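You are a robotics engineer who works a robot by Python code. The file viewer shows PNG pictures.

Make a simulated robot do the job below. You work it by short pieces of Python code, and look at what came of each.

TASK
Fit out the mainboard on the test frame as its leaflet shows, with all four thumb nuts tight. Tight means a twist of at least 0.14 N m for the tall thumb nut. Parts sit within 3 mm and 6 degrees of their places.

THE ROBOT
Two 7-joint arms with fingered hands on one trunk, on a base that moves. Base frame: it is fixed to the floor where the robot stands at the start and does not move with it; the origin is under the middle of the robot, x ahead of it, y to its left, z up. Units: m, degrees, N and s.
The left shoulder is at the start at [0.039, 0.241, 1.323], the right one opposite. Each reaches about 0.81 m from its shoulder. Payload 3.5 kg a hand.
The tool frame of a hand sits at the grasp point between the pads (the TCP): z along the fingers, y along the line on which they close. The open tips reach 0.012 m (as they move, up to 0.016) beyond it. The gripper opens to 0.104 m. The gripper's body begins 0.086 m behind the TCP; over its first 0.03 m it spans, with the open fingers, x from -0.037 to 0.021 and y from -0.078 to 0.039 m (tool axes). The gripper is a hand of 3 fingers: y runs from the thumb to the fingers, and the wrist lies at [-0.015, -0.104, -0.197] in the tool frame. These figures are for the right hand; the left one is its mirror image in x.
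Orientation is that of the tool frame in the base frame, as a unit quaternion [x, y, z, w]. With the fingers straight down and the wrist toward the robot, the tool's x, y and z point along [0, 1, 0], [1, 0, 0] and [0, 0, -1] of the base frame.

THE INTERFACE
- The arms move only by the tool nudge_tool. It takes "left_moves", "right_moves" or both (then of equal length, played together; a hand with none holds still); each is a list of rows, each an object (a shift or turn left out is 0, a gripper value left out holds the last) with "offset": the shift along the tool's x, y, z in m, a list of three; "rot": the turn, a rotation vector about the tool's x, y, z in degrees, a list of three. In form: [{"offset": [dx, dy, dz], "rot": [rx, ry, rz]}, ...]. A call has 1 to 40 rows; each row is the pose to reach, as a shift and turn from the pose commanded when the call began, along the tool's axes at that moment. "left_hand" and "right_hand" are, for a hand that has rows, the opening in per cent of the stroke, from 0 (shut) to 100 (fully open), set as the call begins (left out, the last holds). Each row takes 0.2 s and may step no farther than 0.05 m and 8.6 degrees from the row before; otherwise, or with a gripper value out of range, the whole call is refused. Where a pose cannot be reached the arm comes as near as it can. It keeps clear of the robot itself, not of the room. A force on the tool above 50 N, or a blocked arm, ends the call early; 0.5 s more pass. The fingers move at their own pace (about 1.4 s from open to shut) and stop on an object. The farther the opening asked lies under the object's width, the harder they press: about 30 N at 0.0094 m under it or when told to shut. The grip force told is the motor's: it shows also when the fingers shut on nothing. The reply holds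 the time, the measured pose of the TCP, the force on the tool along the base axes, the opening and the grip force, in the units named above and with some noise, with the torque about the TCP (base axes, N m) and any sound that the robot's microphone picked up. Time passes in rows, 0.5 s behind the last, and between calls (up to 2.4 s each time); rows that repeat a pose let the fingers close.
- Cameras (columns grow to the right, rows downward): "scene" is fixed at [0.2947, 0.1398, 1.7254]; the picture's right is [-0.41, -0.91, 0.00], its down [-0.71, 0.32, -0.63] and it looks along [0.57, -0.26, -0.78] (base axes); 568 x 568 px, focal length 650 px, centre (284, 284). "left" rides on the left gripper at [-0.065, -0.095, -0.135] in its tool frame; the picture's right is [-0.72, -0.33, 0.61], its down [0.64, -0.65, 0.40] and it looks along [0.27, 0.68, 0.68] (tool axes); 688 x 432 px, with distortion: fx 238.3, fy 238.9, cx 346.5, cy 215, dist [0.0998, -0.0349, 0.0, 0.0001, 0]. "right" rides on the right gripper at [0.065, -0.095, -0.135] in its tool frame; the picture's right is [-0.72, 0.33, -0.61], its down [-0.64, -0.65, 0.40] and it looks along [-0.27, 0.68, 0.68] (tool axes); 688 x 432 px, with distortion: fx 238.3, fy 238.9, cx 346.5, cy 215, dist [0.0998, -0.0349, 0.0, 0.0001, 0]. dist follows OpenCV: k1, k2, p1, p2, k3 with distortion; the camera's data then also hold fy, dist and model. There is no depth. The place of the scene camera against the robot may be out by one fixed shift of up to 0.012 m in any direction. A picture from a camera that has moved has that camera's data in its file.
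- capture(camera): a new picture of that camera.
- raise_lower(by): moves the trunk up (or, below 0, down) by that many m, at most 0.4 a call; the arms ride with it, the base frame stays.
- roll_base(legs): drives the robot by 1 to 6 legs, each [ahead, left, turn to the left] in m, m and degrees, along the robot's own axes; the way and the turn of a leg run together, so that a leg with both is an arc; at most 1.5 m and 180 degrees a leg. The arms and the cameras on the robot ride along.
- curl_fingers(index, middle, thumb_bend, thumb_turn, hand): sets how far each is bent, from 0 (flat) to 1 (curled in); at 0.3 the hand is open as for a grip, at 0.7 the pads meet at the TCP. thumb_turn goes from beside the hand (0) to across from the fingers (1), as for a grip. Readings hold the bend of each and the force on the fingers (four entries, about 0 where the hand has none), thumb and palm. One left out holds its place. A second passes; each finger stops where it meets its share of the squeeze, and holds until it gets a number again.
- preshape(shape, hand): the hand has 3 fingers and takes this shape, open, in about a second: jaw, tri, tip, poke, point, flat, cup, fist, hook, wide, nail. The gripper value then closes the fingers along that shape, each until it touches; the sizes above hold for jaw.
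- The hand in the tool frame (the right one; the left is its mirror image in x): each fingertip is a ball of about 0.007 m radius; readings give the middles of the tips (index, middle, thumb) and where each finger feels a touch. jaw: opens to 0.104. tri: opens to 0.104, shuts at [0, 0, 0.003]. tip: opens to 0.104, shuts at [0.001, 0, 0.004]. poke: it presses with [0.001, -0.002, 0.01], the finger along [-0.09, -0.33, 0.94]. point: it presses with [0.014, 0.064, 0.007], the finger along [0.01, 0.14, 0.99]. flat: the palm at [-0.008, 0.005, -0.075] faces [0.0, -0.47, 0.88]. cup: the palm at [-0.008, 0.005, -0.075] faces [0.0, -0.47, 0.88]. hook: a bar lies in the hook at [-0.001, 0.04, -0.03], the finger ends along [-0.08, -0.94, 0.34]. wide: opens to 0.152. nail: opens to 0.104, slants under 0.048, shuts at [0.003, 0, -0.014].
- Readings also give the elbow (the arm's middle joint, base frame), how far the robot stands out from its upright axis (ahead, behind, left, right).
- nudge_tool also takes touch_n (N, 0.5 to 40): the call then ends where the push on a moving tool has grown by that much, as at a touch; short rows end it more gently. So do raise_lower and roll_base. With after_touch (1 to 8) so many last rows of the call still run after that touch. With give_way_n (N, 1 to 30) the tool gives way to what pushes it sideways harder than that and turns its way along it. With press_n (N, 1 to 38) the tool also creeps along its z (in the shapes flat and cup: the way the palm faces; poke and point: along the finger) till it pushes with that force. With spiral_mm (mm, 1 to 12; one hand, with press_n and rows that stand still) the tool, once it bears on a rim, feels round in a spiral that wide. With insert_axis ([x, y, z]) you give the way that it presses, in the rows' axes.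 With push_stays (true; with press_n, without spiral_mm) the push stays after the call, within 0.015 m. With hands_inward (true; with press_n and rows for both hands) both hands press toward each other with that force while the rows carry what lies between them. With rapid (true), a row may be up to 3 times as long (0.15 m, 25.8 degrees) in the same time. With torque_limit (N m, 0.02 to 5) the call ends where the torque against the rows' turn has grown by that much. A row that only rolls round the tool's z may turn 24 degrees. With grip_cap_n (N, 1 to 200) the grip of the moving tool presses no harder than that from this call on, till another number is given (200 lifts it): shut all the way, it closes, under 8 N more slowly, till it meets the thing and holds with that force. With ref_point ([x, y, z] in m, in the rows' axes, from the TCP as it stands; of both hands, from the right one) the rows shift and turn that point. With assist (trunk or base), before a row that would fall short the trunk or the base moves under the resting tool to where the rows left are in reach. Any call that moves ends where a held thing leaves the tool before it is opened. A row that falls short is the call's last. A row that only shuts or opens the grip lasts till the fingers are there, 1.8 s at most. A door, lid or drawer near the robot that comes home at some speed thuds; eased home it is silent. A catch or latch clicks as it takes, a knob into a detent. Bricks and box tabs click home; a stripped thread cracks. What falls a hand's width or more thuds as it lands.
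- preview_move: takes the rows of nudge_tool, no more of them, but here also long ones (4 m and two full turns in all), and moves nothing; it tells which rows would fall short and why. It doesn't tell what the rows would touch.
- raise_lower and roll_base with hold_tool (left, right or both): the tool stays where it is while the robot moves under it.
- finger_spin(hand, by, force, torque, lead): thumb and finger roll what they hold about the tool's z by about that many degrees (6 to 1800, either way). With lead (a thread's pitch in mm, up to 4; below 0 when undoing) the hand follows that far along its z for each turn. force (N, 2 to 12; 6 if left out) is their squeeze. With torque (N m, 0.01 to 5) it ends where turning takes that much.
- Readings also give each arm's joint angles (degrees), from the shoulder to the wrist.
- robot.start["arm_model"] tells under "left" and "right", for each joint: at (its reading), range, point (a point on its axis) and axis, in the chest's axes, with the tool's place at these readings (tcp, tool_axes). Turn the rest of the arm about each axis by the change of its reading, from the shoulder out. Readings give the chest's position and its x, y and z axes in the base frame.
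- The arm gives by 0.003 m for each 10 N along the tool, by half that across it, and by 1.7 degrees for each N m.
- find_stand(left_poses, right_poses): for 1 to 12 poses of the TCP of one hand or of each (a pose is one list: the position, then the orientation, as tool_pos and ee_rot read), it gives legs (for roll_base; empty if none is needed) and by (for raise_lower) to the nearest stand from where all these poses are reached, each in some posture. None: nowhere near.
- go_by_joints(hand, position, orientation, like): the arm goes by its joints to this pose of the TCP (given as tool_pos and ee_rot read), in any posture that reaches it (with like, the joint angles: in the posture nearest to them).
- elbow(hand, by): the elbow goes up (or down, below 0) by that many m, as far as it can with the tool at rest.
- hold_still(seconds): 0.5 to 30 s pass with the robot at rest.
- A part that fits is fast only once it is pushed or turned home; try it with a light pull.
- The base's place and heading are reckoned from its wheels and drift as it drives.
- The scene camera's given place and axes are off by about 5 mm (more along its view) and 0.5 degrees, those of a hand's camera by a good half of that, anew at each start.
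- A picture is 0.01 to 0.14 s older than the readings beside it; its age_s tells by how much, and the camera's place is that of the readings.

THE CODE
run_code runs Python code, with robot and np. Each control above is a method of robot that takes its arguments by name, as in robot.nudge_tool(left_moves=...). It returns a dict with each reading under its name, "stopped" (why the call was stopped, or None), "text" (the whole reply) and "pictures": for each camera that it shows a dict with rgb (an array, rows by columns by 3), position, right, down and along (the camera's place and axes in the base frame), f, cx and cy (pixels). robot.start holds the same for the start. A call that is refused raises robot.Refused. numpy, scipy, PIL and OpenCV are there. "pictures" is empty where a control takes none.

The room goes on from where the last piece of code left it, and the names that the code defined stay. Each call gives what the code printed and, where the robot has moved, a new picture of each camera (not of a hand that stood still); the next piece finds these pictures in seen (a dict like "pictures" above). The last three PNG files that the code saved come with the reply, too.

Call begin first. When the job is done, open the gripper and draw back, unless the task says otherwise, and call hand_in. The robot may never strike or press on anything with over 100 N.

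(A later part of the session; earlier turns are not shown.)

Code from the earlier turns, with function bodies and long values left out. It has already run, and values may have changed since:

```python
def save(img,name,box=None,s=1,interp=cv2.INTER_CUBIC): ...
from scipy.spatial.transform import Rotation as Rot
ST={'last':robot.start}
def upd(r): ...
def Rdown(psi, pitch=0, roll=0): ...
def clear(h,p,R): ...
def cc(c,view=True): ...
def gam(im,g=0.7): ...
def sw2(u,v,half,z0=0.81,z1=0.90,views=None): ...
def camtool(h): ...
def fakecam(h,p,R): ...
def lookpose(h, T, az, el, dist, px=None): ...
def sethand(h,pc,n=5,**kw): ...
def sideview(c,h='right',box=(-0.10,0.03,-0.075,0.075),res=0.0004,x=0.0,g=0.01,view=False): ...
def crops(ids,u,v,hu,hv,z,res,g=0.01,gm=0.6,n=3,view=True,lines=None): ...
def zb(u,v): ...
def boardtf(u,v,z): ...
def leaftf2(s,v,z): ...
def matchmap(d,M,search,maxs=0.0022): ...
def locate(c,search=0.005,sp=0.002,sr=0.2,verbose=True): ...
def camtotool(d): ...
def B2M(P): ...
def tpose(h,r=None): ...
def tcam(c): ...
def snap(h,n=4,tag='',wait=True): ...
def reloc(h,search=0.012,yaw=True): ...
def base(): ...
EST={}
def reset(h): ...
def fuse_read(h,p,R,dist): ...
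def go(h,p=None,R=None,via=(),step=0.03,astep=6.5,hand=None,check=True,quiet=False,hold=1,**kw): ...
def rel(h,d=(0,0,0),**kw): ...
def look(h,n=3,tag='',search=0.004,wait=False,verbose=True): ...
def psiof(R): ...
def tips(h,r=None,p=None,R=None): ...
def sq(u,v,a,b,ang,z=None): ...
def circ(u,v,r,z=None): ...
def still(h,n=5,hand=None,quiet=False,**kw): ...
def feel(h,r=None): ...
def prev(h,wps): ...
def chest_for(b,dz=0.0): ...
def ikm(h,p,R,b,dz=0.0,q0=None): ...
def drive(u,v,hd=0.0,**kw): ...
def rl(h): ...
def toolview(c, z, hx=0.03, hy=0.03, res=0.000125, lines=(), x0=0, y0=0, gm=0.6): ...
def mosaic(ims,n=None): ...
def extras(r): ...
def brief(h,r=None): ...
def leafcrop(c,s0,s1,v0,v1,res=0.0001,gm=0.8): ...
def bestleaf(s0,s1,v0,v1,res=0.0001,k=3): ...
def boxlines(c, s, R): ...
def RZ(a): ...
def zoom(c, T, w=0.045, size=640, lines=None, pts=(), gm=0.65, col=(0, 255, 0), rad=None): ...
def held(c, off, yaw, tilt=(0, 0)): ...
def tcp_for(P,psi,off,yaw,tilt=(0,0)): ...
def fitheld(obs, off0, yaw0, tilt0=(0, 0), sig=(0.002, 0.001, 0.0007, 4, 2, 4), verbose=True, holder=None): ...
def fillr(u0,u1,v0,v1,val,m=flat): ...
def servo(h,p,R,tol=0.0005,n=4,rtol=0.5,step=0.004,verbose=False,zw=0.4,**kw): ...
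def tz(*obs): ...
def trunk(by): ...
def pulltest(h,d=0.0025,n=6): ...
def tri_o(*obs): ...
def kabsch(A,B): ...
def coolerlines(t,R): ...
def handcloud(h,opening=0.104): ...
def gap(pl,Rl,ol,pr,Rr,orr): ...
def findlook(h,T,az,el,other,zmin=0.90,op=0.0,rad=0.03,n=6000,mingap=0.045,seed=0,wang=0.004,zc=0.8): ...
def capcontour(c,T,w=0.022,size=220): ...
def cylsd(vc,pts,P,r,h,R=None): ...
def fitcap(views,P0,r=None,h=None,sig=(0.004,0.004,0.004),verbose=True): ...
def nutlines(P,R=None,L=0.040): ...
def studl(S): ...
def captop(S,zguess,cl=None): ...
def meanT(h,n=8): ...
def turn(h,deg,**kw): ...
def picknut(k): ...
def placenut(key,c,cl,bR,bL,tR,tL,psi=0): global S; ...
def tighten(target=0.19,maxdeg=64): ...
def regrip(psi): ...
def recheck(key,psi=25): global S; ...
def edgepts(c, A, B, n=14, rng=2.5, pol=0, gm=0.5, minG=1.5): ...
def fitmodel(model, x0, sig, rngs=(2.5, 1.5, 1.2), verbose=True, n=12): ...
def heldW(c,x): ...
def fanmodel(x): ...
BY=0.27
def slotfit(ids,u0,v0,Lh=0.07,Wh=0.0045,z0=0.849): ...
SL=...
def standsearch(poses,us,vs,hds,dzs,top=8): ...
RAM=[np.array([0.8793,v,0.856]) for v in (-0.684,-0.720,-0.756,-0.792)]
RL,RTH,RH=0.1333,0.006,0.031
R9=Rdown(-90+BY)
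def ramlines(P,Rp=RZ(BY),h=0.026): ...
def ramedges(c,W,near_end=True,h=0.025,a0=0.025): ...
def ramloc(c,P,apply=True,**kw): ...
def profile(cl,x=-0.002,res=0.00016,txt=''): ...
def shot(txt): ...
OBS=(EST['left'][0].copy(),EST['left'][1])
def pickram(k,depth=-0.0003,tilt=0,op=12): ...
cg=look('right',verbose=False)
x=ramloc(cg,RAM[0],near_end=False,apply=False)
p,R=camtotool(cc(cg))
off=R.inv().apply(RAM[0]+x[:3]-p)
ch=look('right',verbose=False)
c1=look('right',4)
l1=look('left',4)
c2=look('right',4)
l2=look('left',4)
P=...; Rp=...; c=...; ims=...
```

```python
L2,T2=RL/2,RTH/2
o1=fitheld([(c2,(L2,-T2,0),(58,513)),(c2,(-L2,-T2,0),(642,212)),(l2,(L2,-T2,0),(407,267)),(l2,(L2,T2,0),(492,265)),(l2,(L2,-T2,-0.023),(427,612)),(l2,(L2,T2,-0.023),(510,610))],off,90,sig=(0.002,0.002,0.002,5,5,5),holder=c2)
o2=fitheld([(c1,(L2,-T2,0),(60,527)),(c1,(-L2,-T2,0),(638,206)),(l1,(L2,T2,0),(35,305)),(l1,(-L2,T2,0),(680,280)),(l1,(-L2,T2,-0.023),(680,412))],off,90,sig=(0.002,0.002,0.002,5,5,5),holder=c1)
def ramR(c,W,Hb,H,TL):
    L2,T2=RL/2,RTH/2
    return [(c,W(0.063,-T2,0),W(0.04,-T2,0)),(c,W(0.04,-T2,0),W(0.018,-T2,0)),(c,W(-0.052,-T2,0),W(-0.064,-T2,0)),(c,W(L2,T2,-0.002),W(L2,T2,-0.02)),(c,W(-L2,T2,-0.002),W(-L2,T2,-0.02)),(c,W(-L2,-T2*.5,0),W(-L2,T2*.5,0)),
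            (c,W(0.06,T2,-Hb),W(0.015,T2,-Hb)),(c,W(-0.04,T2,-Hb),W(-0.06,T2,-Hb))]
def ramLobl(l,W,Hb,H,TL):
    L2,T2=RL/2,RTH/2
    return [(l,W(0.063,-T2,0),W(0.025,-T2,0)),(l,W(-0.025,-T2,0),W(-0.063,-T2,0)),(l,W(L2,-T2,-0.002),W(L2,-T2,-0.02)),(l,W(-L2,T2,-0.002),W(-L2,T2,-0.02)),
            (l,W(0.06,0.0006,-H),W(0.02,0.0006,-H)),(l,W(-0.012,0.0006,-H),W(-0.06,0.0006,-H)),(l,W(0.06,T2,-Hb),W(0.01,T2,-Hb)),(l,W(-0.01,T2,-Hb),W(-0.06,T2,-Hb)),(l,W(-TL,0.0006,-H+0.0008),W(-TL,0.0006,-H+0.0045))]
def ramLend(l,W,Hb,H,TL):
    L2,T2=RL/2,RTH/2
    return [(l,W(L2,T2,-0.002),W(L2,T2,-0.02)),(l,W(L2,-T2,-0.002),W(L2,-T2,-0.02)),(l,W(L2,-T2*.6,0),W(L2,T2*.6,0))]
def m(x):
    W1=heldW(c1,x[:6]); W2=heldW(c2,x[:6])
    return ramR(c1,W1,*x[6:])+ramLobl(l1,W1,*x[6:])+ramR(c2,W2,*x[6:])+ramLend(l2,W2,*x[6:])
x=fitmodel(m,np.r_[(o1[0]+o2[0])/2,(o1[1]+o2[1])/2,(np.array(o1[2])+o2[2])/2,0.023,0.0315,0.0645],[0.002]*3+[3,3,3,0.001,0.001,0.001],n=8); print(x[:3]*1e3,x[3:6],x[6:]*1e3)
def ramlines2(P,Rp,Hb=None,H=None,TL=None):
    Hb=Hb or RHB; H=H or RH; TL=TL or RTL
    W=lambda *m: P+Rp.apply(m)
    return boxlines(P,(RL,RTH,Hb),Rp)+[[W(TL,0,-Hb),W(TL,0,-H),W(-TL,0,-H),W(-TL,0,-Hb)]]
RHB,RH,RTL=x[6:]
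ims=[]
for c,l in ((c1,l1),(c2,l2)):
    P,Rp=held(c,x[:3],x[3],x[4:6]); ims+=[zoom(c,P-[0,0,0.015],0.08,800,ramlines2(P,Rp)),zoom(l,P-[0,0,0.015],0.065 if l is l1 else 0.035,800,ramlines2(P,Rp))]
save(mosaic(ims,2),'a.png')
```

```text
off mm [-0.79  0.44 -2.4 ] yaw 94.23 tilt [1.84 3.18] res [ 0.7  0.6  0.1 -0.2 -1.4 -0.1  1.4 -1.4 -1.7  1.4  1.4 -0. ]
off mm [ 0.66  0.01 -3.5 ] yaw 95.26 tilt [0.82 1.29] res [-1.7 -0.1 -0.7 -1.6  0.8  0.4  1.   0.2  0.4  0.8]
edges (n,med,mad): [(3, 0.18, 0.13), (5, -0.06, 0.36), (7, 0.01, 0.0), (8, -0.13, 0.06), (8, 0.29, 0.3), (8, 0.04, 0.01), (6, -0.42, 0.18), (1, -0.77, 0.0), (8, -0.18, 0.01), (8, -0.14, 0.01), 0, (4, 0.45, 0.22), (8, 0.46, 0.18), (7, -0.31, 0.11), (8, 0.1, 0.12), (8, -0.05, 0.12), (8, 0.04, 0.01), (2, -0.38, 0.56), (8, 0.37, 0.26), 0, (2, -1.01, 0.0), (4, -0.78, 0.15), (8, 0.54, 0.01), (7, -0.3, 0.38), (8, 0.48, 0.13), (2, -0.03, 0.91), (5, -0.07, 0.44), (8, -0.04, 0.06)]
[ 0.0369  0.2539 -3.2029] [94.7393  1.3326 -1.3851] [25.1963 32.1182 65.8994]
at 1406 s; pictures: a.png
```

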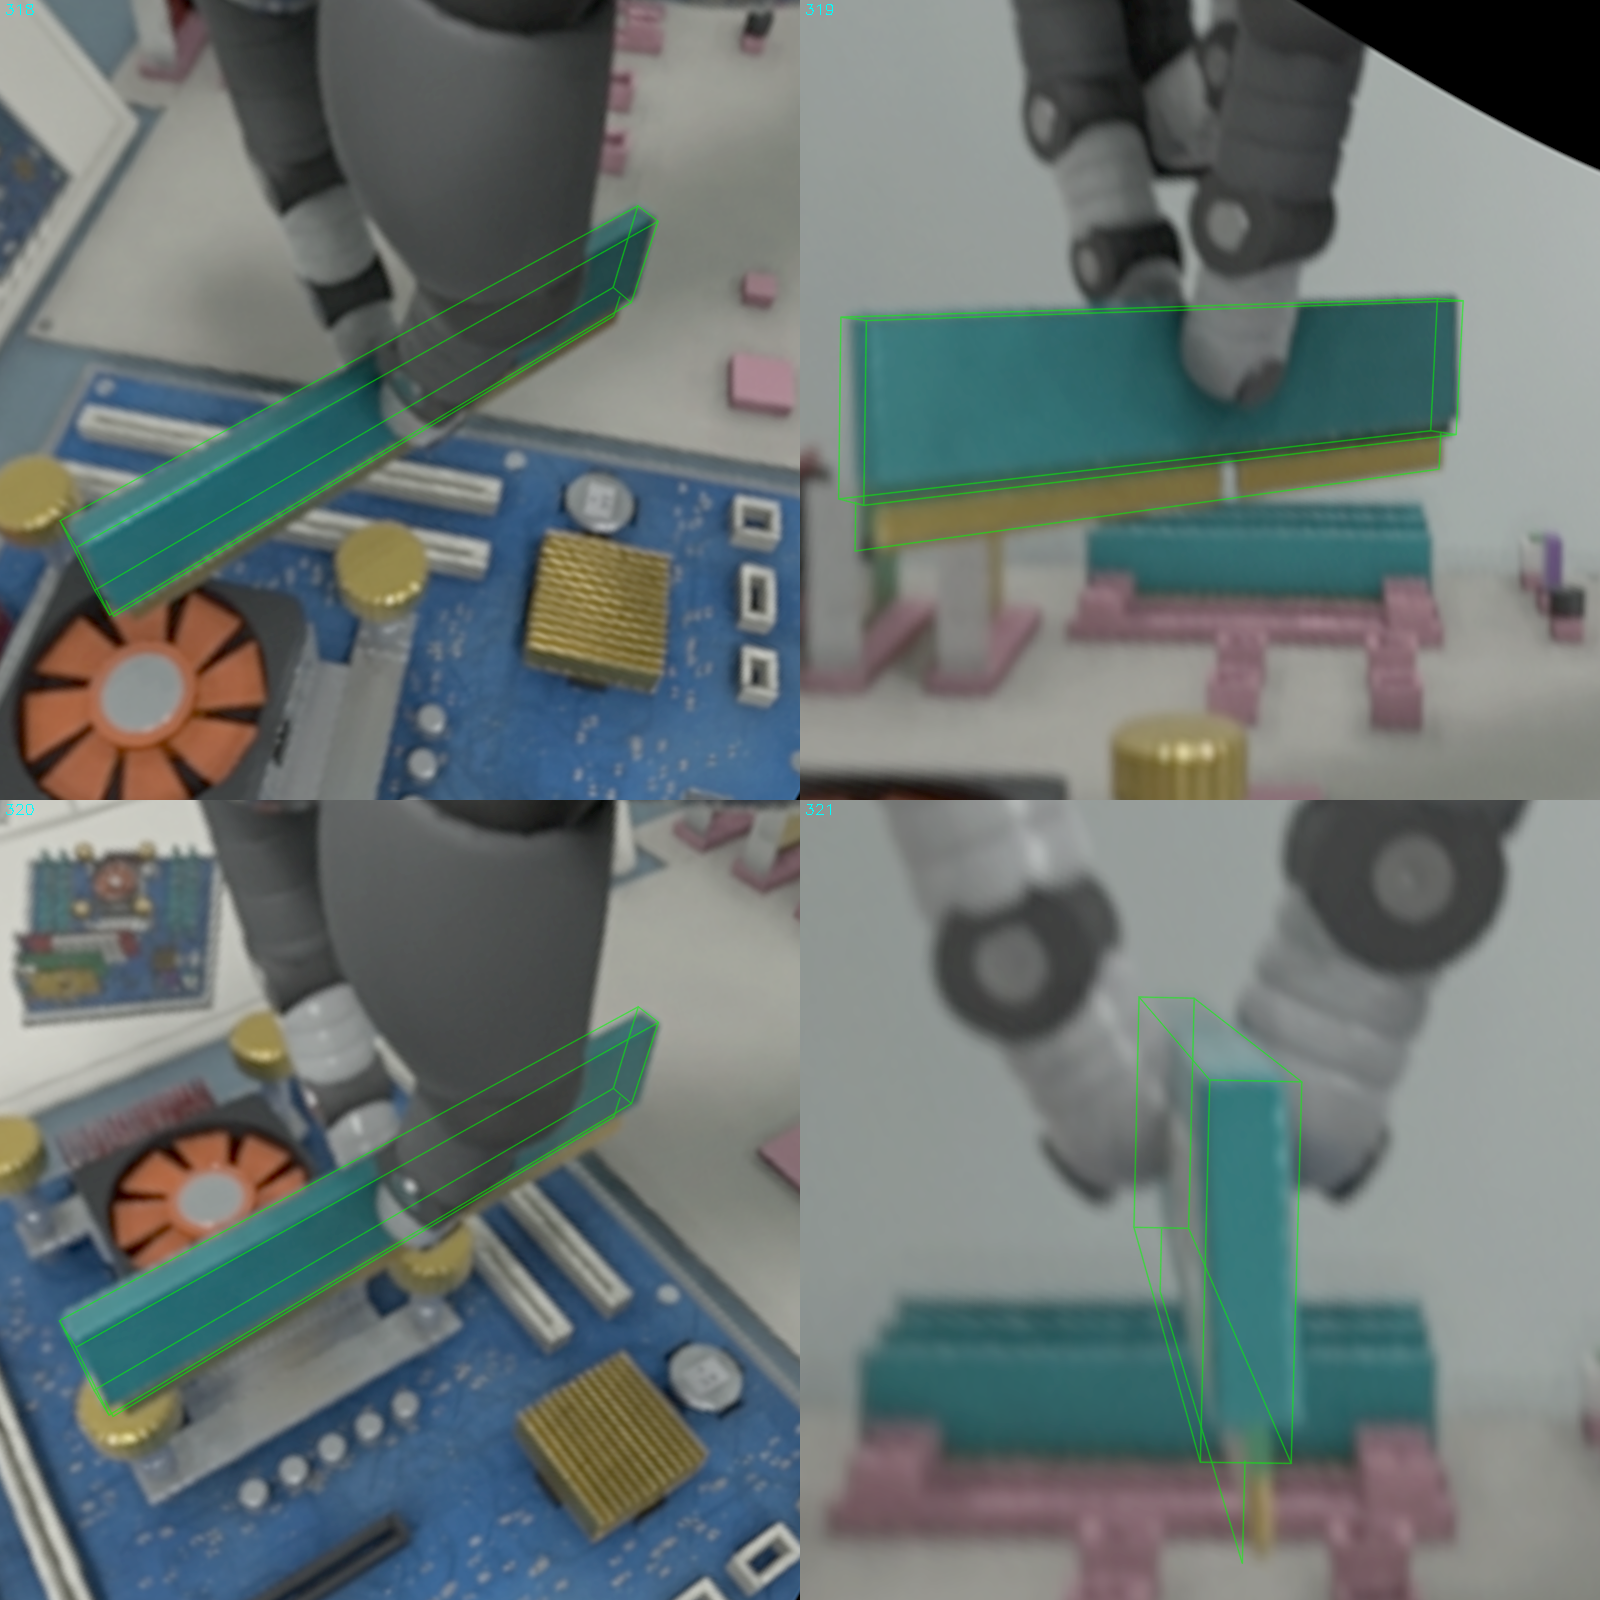

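```python
RHB,RH,RTL=0.0225,0.0315,0.065
def ramLend(l,W,Hb,H,TL):
    L2,T2=RL/2,RTH/2
    return [(l,W(L2,T2,-0.002),W(L2,T2,-0.02)),(l,W(L2,-T2,-0.002),W(L2,-T2,-0.02)),(l,W(L2,-T2*.6,0),W(L2,T2*.6,0)),(l,W(L2,-T2*.9,-Hb),W(L2,T2*.9,-Hb))]
def fit2(c,l,x0,verbose=False):
    def m(x):
        W=heldW(c,x); return ramR(c,W,RHB,RH,RTL)[:6]+ramLend(l,W,RHB,RH,RTL)
    x=fitmodel(m,x0,[0.001]*3+[3,3,3],n=8,rngs=(3,2,1.5,1.2),verbose=verbose); return x
xs=fit2(c2,l2,np.r_[o1[0],o1[1],o1[2]],True); print(xs[:3]*1e3,xs[3:])
ims=[]
for k in range(4):
    if k<2: r=upd(robot.hold_still(seconds=3))
    else: r=rel('right',(0.0,0.0,0.012*(1 if k==2 else -1)),step=0.004,quiet=True)
    c=look('right',3,verbose=False); l=look('left',3,verbose=False); xs=fit2(c,l,xs); print(np.round(xs[:3]*1e3,2),np.round(xs[3:],2),np.round(np.array(ST['last']['right_fingertips'])[[0,2]]*1e3,1).tolist())
    P,Rp=held(c,xs[:3],xs[3],xs[4:6]); ims+=[zoom(l,P-[0,0,0.015],0.035,400,ramlines2(P,Rp))]
save(mosaic(ims,4),'a.png')
```

```text
edges (n,med,mad): [(8, -0.78, 0.0), (8, 0.72, 0.19), (8, 0.56, 0.06), (8, -0.01, 0.06), (8, 0.16, 0.06), (8, -0.16, 0.0), (7, 0.06, 0.2), (8, -0.05, 0.12), (8, -0.12, 0.06), (7, 0.82, 0.12)]
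[-0.8175  0.8758 -2.3131] [94.4666  1.6563  3.0922]
[-0.83  0.86 -2.32] [94.51  1.64  3.13] [[2.0, 6.9, 3.9], [0.3, -6.6, 3.0]]
[-0.81  0.87 -2.33] [94.47  1.68  3.19] [[2.0, 6.9, 3.9], [0.3, -6.6, 3.0]]
[-1.3   0.53 -2.16] [94.11  1.44  1.81] [[0.9, 6.3, 4.1], [0.3, -6.6, 3.0]]
[-1.17  0.45 -2.27] [94.05  1.43  1.82] [[0.9, 6.3, 4.1], [0.3, -6.6, 3.0]]
at 1414 s; pictures: scene, a.png
```

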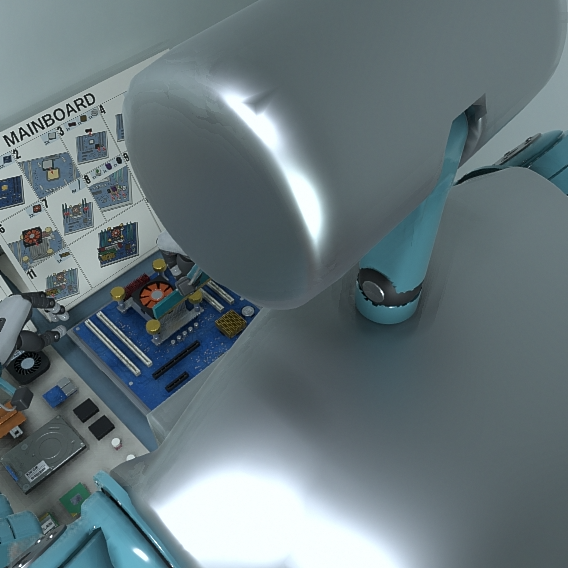

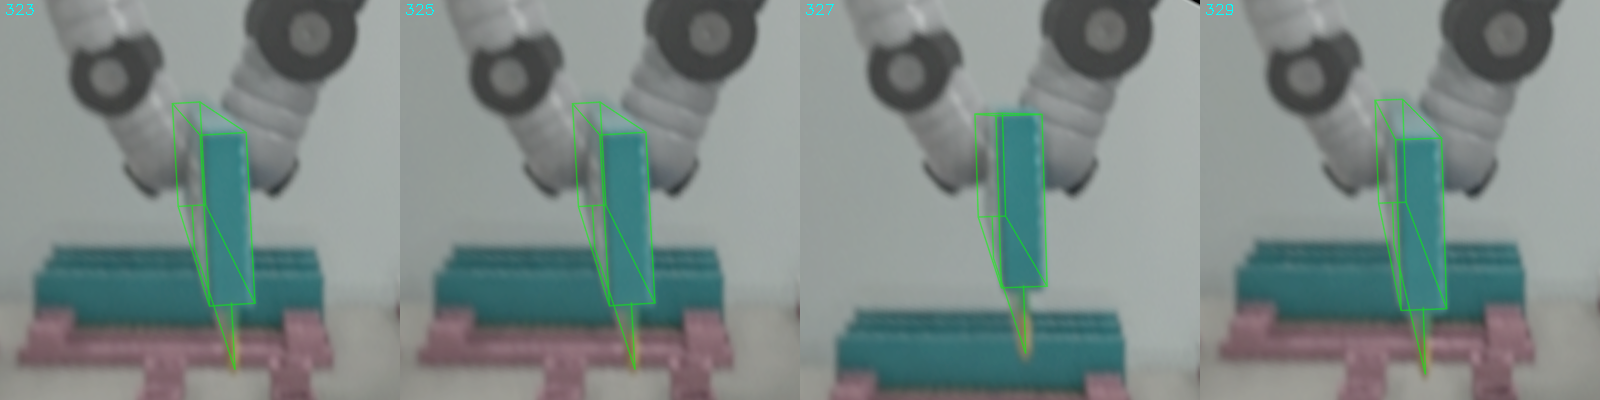

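```python
def ramR(c,W,Hb,H,TL):
    L2,T2=RL/2,RTH/2
    return [(c,W(0.063,-T2,0),W(0.04,-T2,0)),(c,W(0.04,-T2,0),W(0.02,-T2,0)),(c,W(-0.054,-T2,0),W(-0.064,-T2,0)),(c,W(L2,T2,-0.002),W(L2,T2,-0.02)),(c,W(-L2,T2,-0.002),W(-L2,T2,-0.02)),(c,W(-L2,-T2*.5,0),W(-L2,T2*.5,0)),
            (c,W(0.06,0.0006,-H),W(0.015,0.0006,-H)),(c,W(-0.035,0.0006,-H),W(-0.06,0.0006,-H))]
def ramLobl(l,W,Hb,H,TL):
    L2,T2=RL/2,RTH/2
    return [(l,W(0.063,-T2,0),W(0.025,-T2,0)),(l,W(-0.025,-T2,0),W(-0.063,-T2,0)),(l,W(-L2,T2,-0.002),W(-L2,T2,-0.02)),
            (l,W(0.05,0.0006,-H),W(0.02,0.0006,-H)),(l,W(-0.012,0.0006,-H),W(-0.06,0.0006,-H)),(l,W(0.06,T2,-Hb),W(0.01,T2,-Hb)),(l,W(-0.01,T2,-Hb),W(-0.06,T2,-Hb)),(l,W(-TL,0.0006,-H+0.0008),W(-TL,0.0006,-H+0.0045))]
def m(x):
    W1=heldW(c1,x[:6]); return ramR(c1,W1,*x[6:])+ramLobl(l1,W1,*x[6:])
x=fitmodel(m,np.r_[o2[0],o2[1],o2[2],0.0225,0.0315,0.065],[0.002]*3+[3,3,3,0.001,0.001,0.001],n=8,rngs=(2,1.5,1.2)); print(x[:3]*1e3,x[3:6],x[6:]*1e3)
P,Rp=held(c1,x[:3],x[3],x[4:6]); LL=ramlines2(P,Rp,*x[6:]); W=heldW(c1,x[:6])
save(mosaic([zoom(c1,W(0.045,0,-0.015),0.035,600,LL),zoom(c1,W(-0.05,0,-0.015),0.035,600,LL),zoom(l1,W(0.05,0,-0.015),0.03,600,LL),zoom(l1,W(-0.045,0,-0.015),0.03,600,LL)],2),'a.png')
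save(mosaic([zoom(c1,W(0.045,0,-0.015),0.035,600),zoom(c1,W(-0.05,0,-0.015),0.035,600),zoom(l1,W(0.05,0,-0.015),0.03,600),zoom(l1,W(-0.045,0,-0.015),0.03,600)],2),'b.png')
```

```text
edges (n,med,mad): [(6, 0.03, 0.19), (7, -0.85, 0.13), (7, 0.77, 0.0), (8, -0.14, 0.25), (8, -0.08, 0.01), (8, 0.02, 0.0), (6, -0.24, 0.32), (8, 0.12, 0.06), (8, -0.04, 0.06), (8, -0.06, 0.06), (8, 0.36, 0.07), (7, 0.21, 0.13), (8, -0.18, 0.12), (2, -0.02, 0.0), (7, -0.03, 0.0), (8, 0.04, 0.0)]
[ 0.2873 -0.0169 -3.4803] [95.8422  1.0677  2.4602] [23.3782 31.8688 64.8586]
at 1414 s; pictures: a.png, b.png
```

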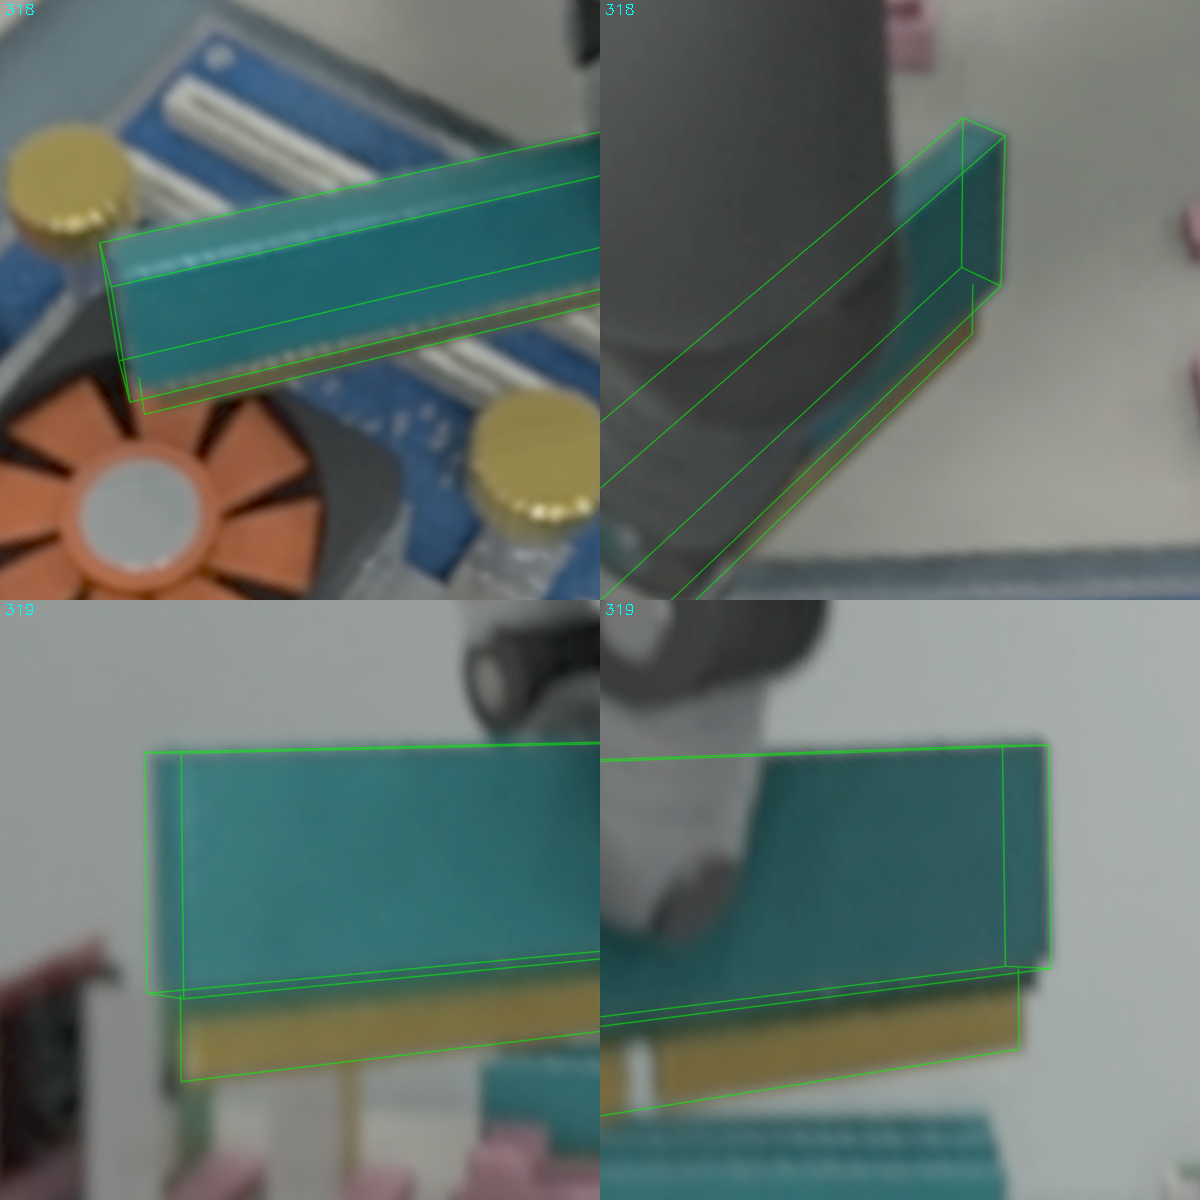

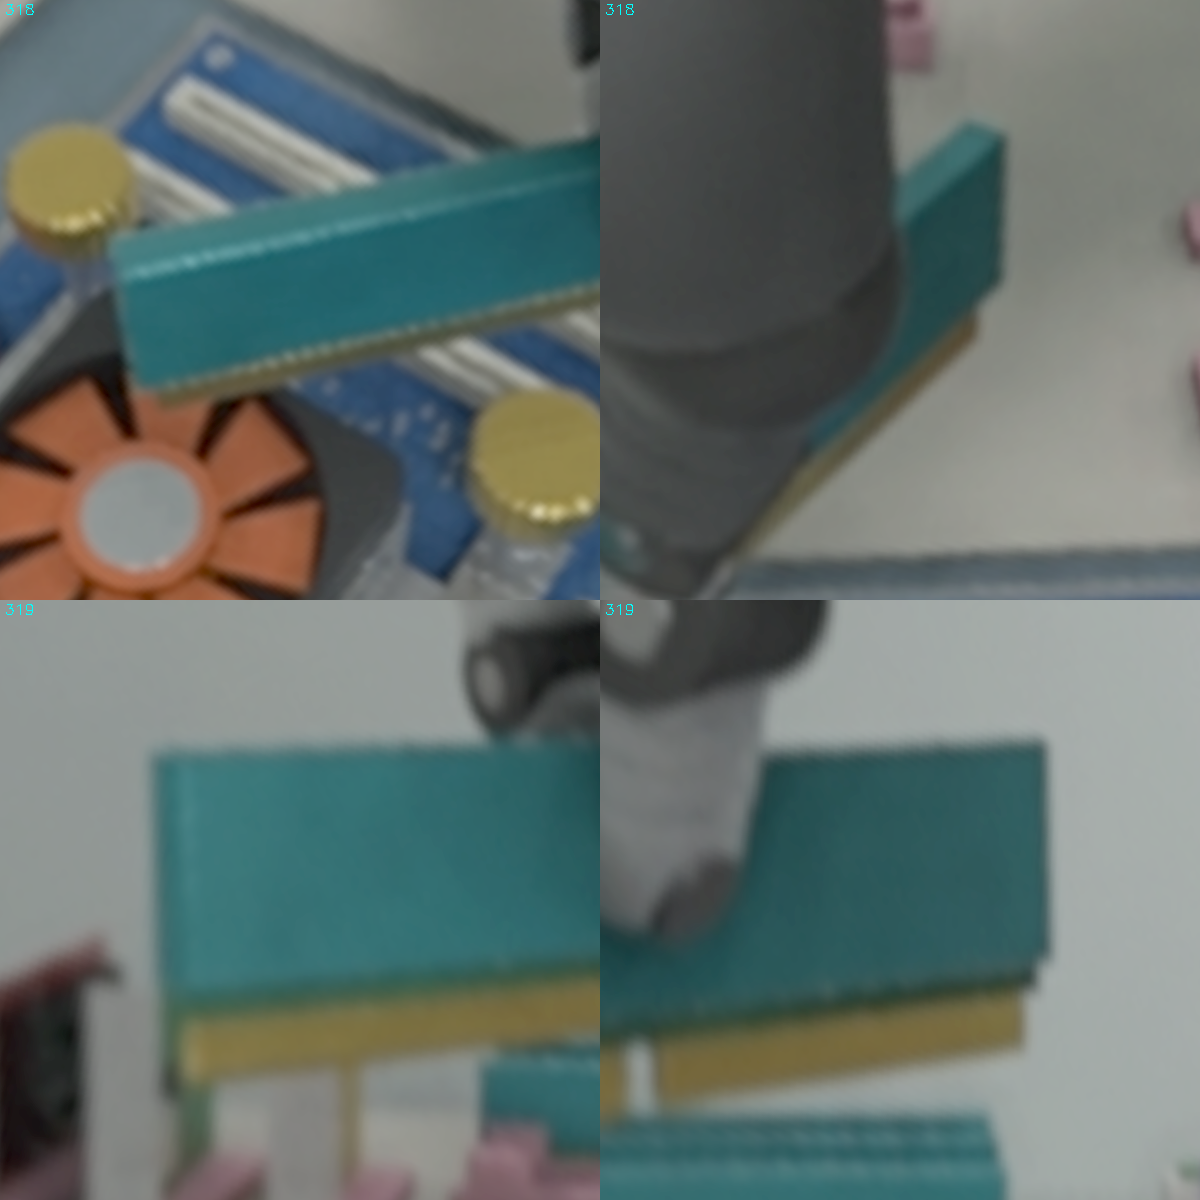

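```python
RHB,RH,RTL,RL=0.023,0.0318,0.0646,0.133
xs0=xs.copy()
r=go('left',[0.80,-0.01,1.10],OBS[1],via=[([0.94,-0.08,0.98],OBS[1])],step=0.025); cl=look('left',verbose=False)
r=go('right',[0.88,-0.47,0.97],Rdown(-70),step=0.02)
r=drive(0.40,0.09); c=rl('right'); print(base(),EST['right'][0]); cl=look('left',verbose=False)
```

```text
l p=[ 796.3   -9.  1101.5] psi=-40.0 z=[ 0.091 -0.637] F=[0.4 0.  0. ] T=[0.   0.   0.02] op=6.8 gf=0.0 elb=[0.47 0.29 1.13] q=[0, 51, -3, 122, 100, -46, -24] {'right_touch': [[0.001, 0.0032, 0.0035], None, [0.0001, -0.0025, 0.0032]]}
r p=[ 876.5 -471.4  969.9] psi=-69.8 z=[ 0.002 -0.002] F=[ 0.2 -0.2 -0.6] T=[-0.04 -0.02  0.03] op=0.0 gf=18.2 elb=[ 0.64 -0.59  1.15] q=[47, 36, -58, 102, 21, -115, 113] {'right_touch': [[0.0006, 0.003, 0.0048], None, [-0.0001, -0.0027, 0.0031]]}
base [ 0.401  0.09  -0.122] None [0.504, 0.24, 0.552, 0.475] {'right_touch': [[0.0009, 0.0021, 0.0037], None, [-0.0006, -0.0035, 0.0038]]}
locate 331 r [11, 33] inl 44 med 0.12 dTCP mm [2.68 3.41 0.71] drot [-0.12  0.15  0.05]
[ 0.4035  0.0927 -0.0733] [ 0.8698 -0.1925  0.9705]
at 1424 s; pictures: scene, right, left
```

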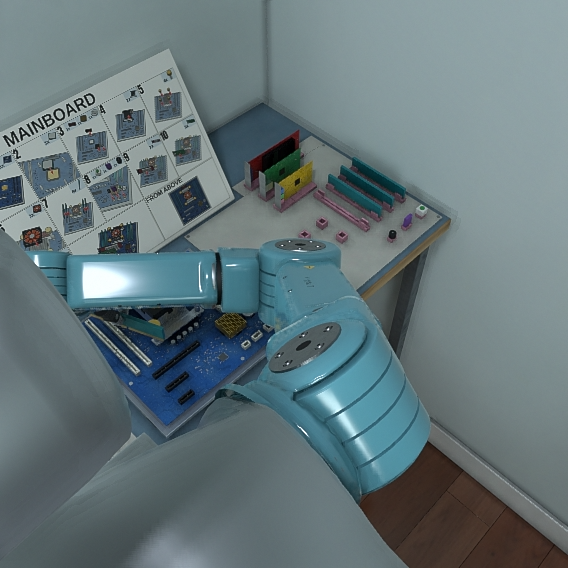

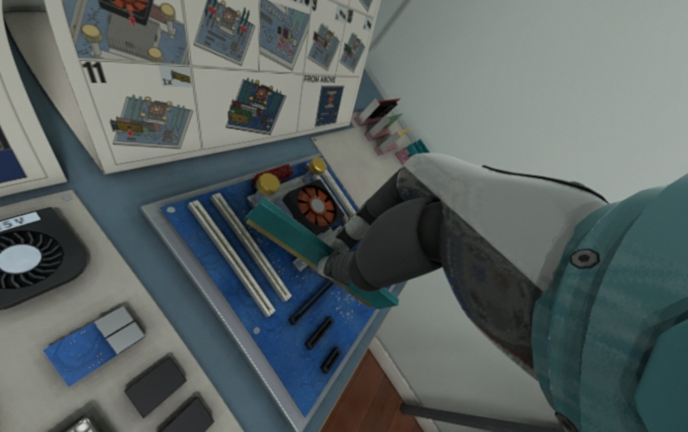

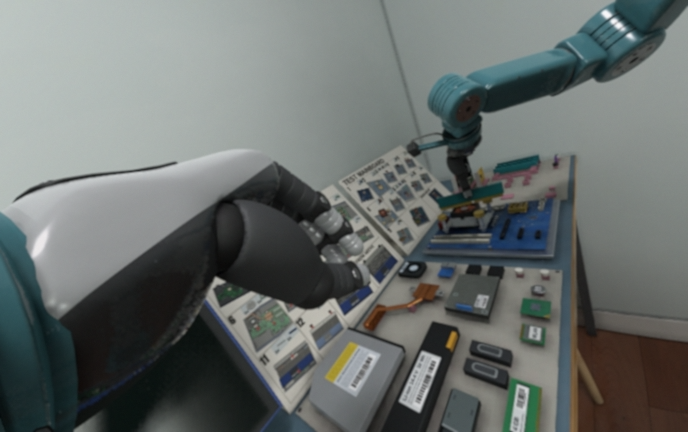

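```python
def ramtcp(K,x,h):
    # tool pose that puts the tongue's lower edge h above the slot's top
    return tcp_for(SL[K]+[0,0,RH+h],BY,x[:3],x[3],x[4:6])
K='LO'; p,R=ramtcp(K,xs,0.03); print(p,psiof(R),ikm('right',p,R,base(),0,ST['last']['right_joint angles']))
r=go('right',p,R,via=[([p[0],p[1],0.96],R)],step=0.02); c=look('right')
pl=np.array([0.925,0.10,0.94]); print(gap(pl,OBS[1],0.007,p-[0,0,0.03],R,0.01),clear('left',pl,OBS[1]),ikm('left',pl,OBS[1],base(),0,ST['last']['left_joint angles']))
```

```text
[ 0.9206 -0.1813  0.9095] -93.75968945751332 {'err': 0.0, 'marg': 5, 'q': [54, 17, -60, 61, 21, -110, 125], 'elb': [0.68, -0.21, 1.15]}
r p=[ 919.8 -179.7  909.1] psi=-93.7 z=[-0.033 -0.03 ] F=[-0.4 -0.  -0.6] T=[ 0.01 -0.    0.  ] op=0.0 gf=18.1 elb=[ 0.69 -0.22  1.17] q=[58, 19, -70, 61, 31, -107, 130] {'right_touch': [[0.0013, 0.003, 0.0038], None, [-0.0005, -0.0026, 0.0022]]}
locate 333 r [2, 18] inl 20 med 0.14 dTCP mm [ 0.94 -0.14 -0.8 ] drot [0.11 0.12 0.01]
  vis p [ 919.87 -180.64  909.2 ] est err [ 0.51 -0.2   0.17] psi -93.58 [-0.0323 -0.0317]
0.1346249733249733 {'leaf': 0.112, 'wall': 0.882, 'low': 0.885} {'err': 0.0, 'marg': 38, 'q': [30, 16, -35, 71, 93, -38, -49], 'elb': [0.6, 0.4, 1.07]}
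at 1425 s; pictures: scene, right
```

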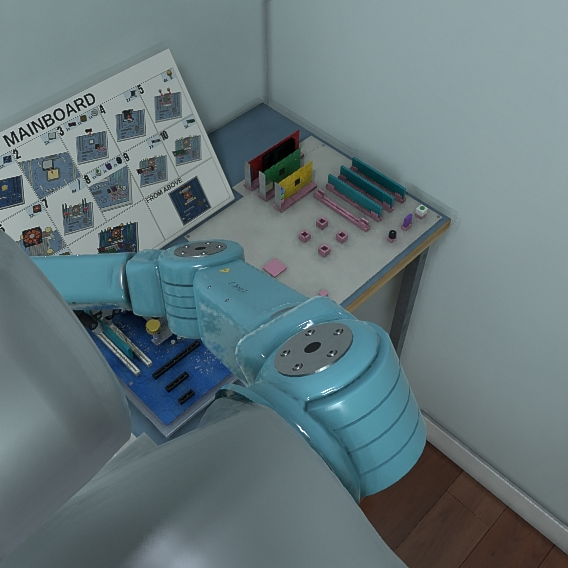

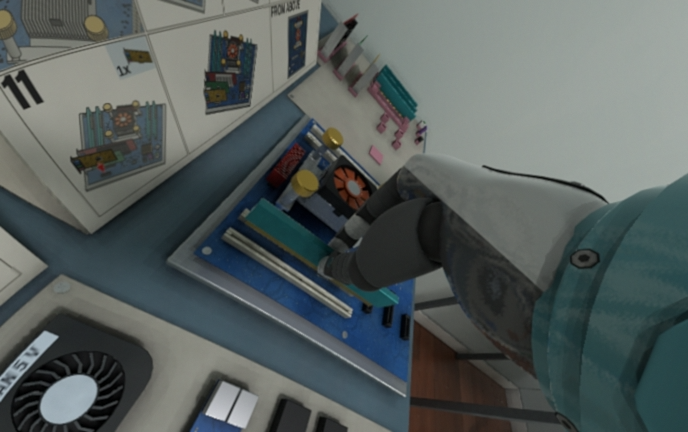

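```python
r=go('left',[0.925,0.06,0.935],OBS[1],via=[([0.85,0.12,1.03],OBS[1])],step=0.025); cl=look('left')
p,R=ramtcp(K,xs,0.005); r=go('right',p,R,step=0.005,touch_n=4,hold=0); c=look('right',4); l=look('left',4)
def slotlines(K):
    W=lambda a,b,z=0: SL[K]+RZ(BY).apply([a,b,z])
    return [[W(0.07,0.0045),W(0.07,-0.0045),W(-0.07,-0.0045),W(-0.07,0.0045),W(0.07,0.0045)],[W(0.065,0),W(-0.065,0)]]
def ramshow(c,l,x,K,ov=True):
    P,Rp=held(c,x[:3],x[3],x[4:6]); LL=(ramlines2(P,Rp)+slotlines(K)) if ov else None
    ims=[zoom(c,SL[K]+[0.045,0,0.012],0.035,600,LL),zoom(c,SL[K]+[-0.05,0,0.012],0.035,600,LL)]
    if l is not None: ims+=[zoom(l,SL[K]+[0.045,0,0.012],0.035,600,LL),zoom(l,SL[K]+[-0.045,0,0.012],0.035,600,LL)]
    return mosaic(ims,2)
save(ramshow(c,l,xs,K),'a.png'); save(ramshow(c,l,xs,K,False),'b.png')
```

```text
l p=[924.   59.7 935.9] psi=-40.2 z=[ 0.088 -0.636] F=[-0.2 -0.2  0. ] T=[ 0.01 -0.01 -0.03] op=6.8 gf=0.1 elb=[0.6  0.36 1.07] q=[29, 9, -34, 68, 86, -36, -48] {'right_touch': [[0.0014, 0.0031, 0.0044], None, [0.0004, -0.0023, 0.0035]]}
locate: too few [0, 0]
r p=[ 921.  -180.6  885.1] psi=-93.8 z=[-0.025 -0.021] F=[ 0.4 -0.3  0.2] T=[-0.   -0.03  0.01] op=0.8 gf=17.8 elb=[ 0.69 -0.21  1.16] q=[57, 17, -71, 56, 29, -103, 130] {'right_touch': [[0.0016, 0.0033, 0.0041], None, [0.0009, -0.003, 0.0034]]}
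locate 335 r [6, 12] inl 16 med 0.15 dTCP mm [ 0.71 -0.67 -1.55] drot [0.12 0.07 0.03]
  vis p [ 920.9  -181.68  884.77] est err [-0.24  0.45 -0.23] psi -93.61 [-0.0239 -0.0251]
locate: too few [0, 0]
at 1430 s; pictures: scene, right, left, a.png, b.png
```

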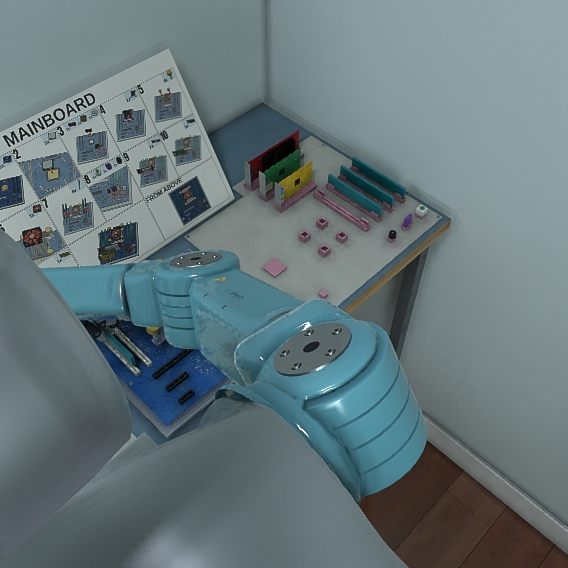

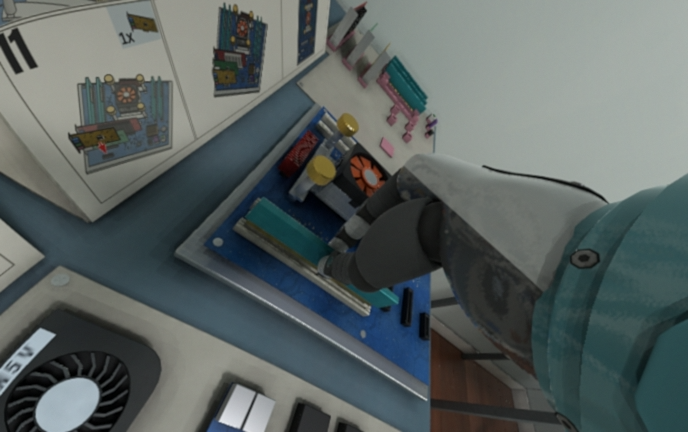

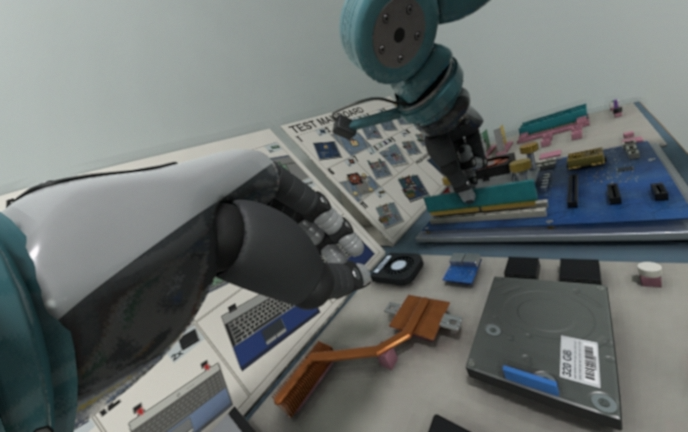

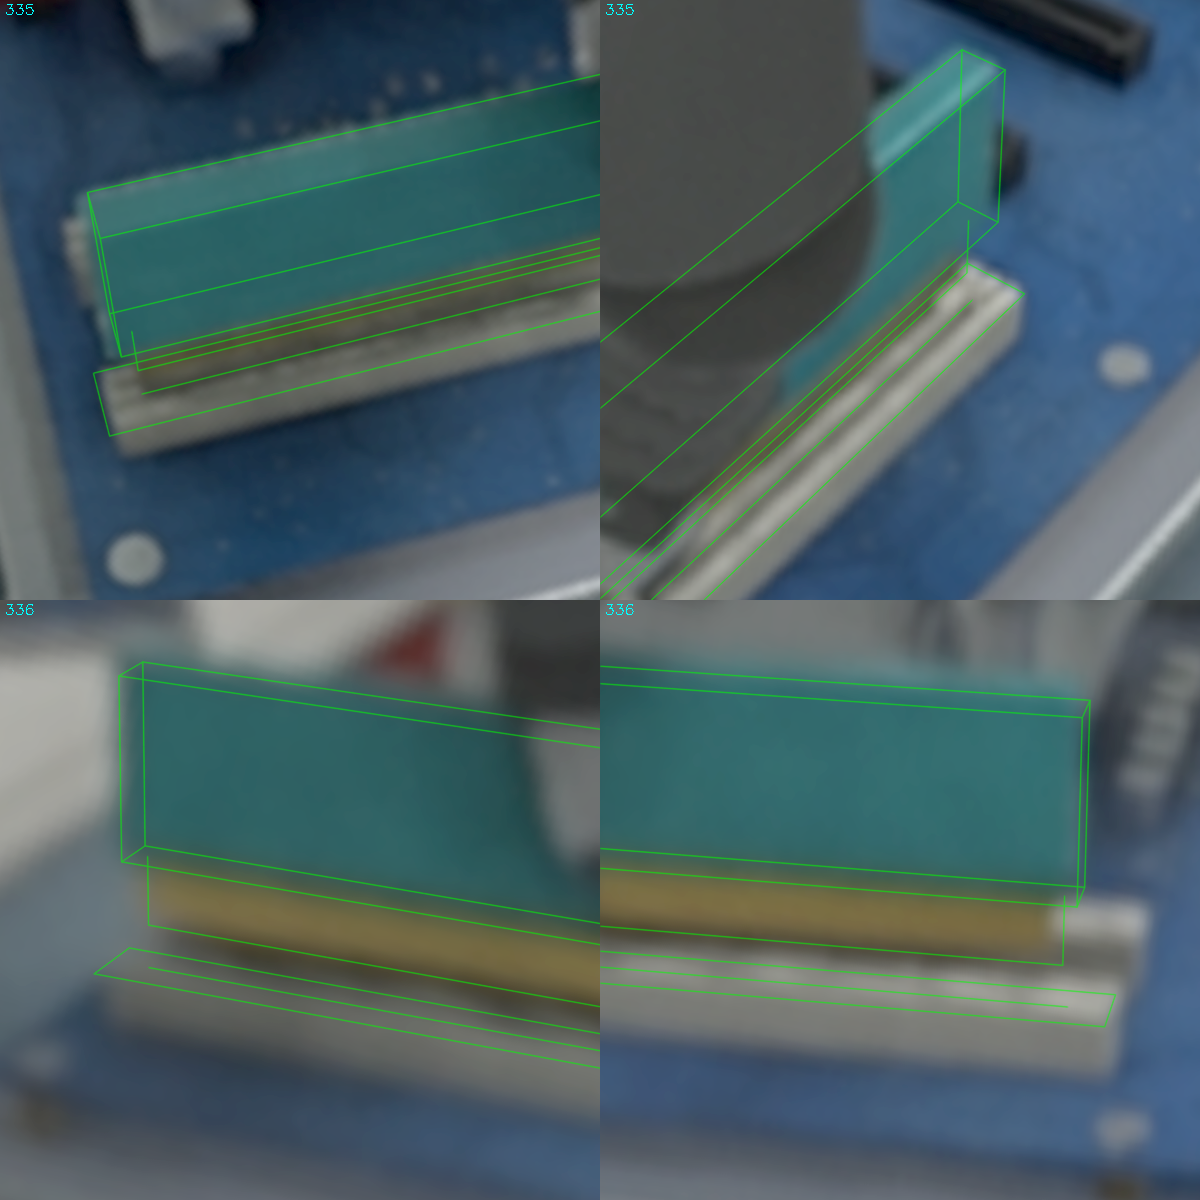

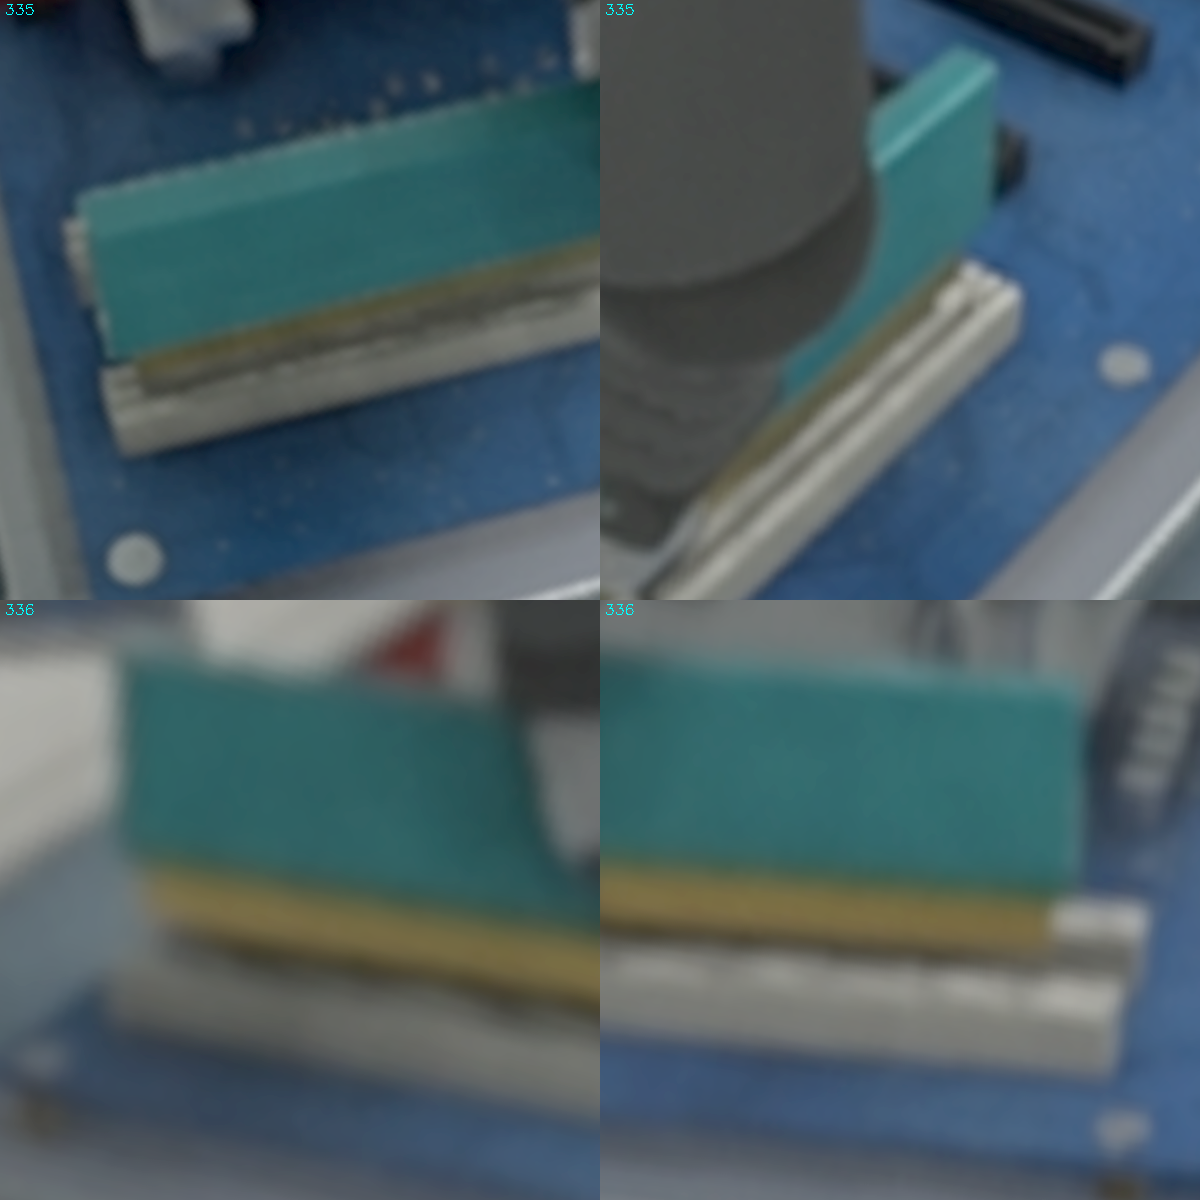

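```python
def ramrel(c,l,x0,K,verbose=False,slotR=True):
    L2,T2=RL/2,RTH/2
    def m(x):
        W0=heldW(c,x[:6]); S0=lambda a,b,z=0: SL[K]+RZ(BY).apply([a,b,z])
        Sr=lambda *a: S0(*a)+x[6:9]
        E=ramR(c,W0,RHB,RH,RTL)
        if slotR: E+=[(c,Sr(0.068,0.0045,-0.007),Sr(0.02,0.0045,-0.007)),(c,Sr(-0.02,0.0045,-0.007),Sr(-0.068,0.0045,-0.007)),(c,Sr(0.0698,0.004),Sr(0.0698,-0.003)),(c,Sr(-0.0698,0.0035),Sr(-0.0698,-0.003)),(c,Sr(-0.0698,0.0045,-0.001),Sr(-0.0698,0.0045,-0.006))]
        if l is not None:
            Wl=lambda *a: W0(*a)+x[9:12]; Sl=lambda *a: Sr(*a)+x[9:12]
            E+=[(l,Wl(0.063,-T2,0),Wl(0.02,-T2,0)),(l,Wl(-0.02,-T2,0),Wl(-0.063,-T2,0)),(l,Wl(-L2,-T2,-0.002),Wl(-L2,-T2,-0.02)),(l,Wl(L2,T2,-0.002),Wl(L2,T2,-0.018)),
                (l,Wl(0.06,0.0006,-RH+0.006),Wl(0.01,0.0006,-RH+0.006)),(l,Wl(-0.01,0.0006,-RH+0.006),Wl(-0.06,0.0006,-RH+0.006))]
            if slotR: E+=[(l,Sl(0.065,0.0045,-0.007),Sl(0.0,0.0045,-0.007)),(l,Sl(0,0.0045,-0.007),Sl(-0.065,0.0045,-0.007)),(l,Sl(-0.0698,0.0045,-0.001),Sl(-0.0698,0.0045,-0.006))]
        return E
    x=fitmodel(m,np.r_[x0,np.zeros(6)],[0.0012,0.0005,0.0005,1.5,1.0,2.5]+[0.0005,0.0005,0.0004]+[0.0015]*3,n=8,rngs=(2,1.5,1.1),verbose=verbose)
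    W=heldW(c,x[:6]); S0=SL[K]+x[6:9]
    e=[RZ(-BY).apply(W(a,0,-RH)-S0)-[a,0,0] for a in (0.06,-0.06)]; top=RZ(-BY).apply(W(0,0,0)-W(0,0,-RH))
    print('grip',np.round(x[:3]*1e3,2),np.round(x[3:6],2),'slot shift',np.round(x[6:9]*1e3,2),'L',np.round(x[9:]*1e3,1),'| far',np.round(e[0]*1e3,2),'near',np.round(e[1]*1e3,2),'lean %.2f'%np.degrees(top[1]/RH))
    return x[:6],x[6:9],e
x1,ds,e=ramrel(c,l,xs,K,True); x2,ds2,e2=ramrel(c,None,xs,K,True)
save(ramshow(c,l,x1,K),'a.png')
```

```text
edges (n,med,mad): [(8, -0.01, 0.13), (8, 0.01, 0.12), (8, 0.44, 0.06), (4, -0.26, 0.36), (7, 0.15, 0.01), (8, -0.22, 0.0), (5, 0.15, 0.25), (8, 0.08, 0.19), (8, 0.02, 0.0), (8, 0.15, 0.12), (8, -0.07, 0.12), (8, 0.56, 0.06), (8, 0.25, 0.0), (5, 0.47, 0.19), (1, -0.57, 0.0), (7, 0.09, 0.1), (8, -0.07, 0.01), (8, -0.25, 0.1), (8, -0.1, 0.11), (8, -0.07, 0.19), (8, 0.23, 0.06), (2, -0.42, 0.0)]
grip [ 0.22  0.43 -3.53] [94.3   0.86  3.89] slot shift [-0.34 -0.27 -0.34] L [-1.1 -0.8  0.8] | far [1.87 1.55 6.63] near [1.88 0.75 7.12] lean -2.39
edges (n,med,mad): [(8, -0.01, 0.0), (8, 0.0, 0.12), (8, 0.46, 0.06), (4, 0.38, 0.38), (7, 0.17, 0.12), (8, -0.21, 0.0), (6, 0.17, 0.37), (8, 0.02, 0.12), (8, 0.02, 0.0), (8, 0.21, 0.06), (8, 0.0, 0.12), (8, 0.21, 0.06), (8, 0.53, 0.06)]
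grip [-0.18  0.84 -3.02] [94.32  0.8   4.27] slot shift [-0.33 -0.06  0.11] L [0. 0. 0.] | far [1.41 1.16 5.67] near [1.41 0.34 6.22] lean -2.77
at 1430 s; pictures: a.png
```

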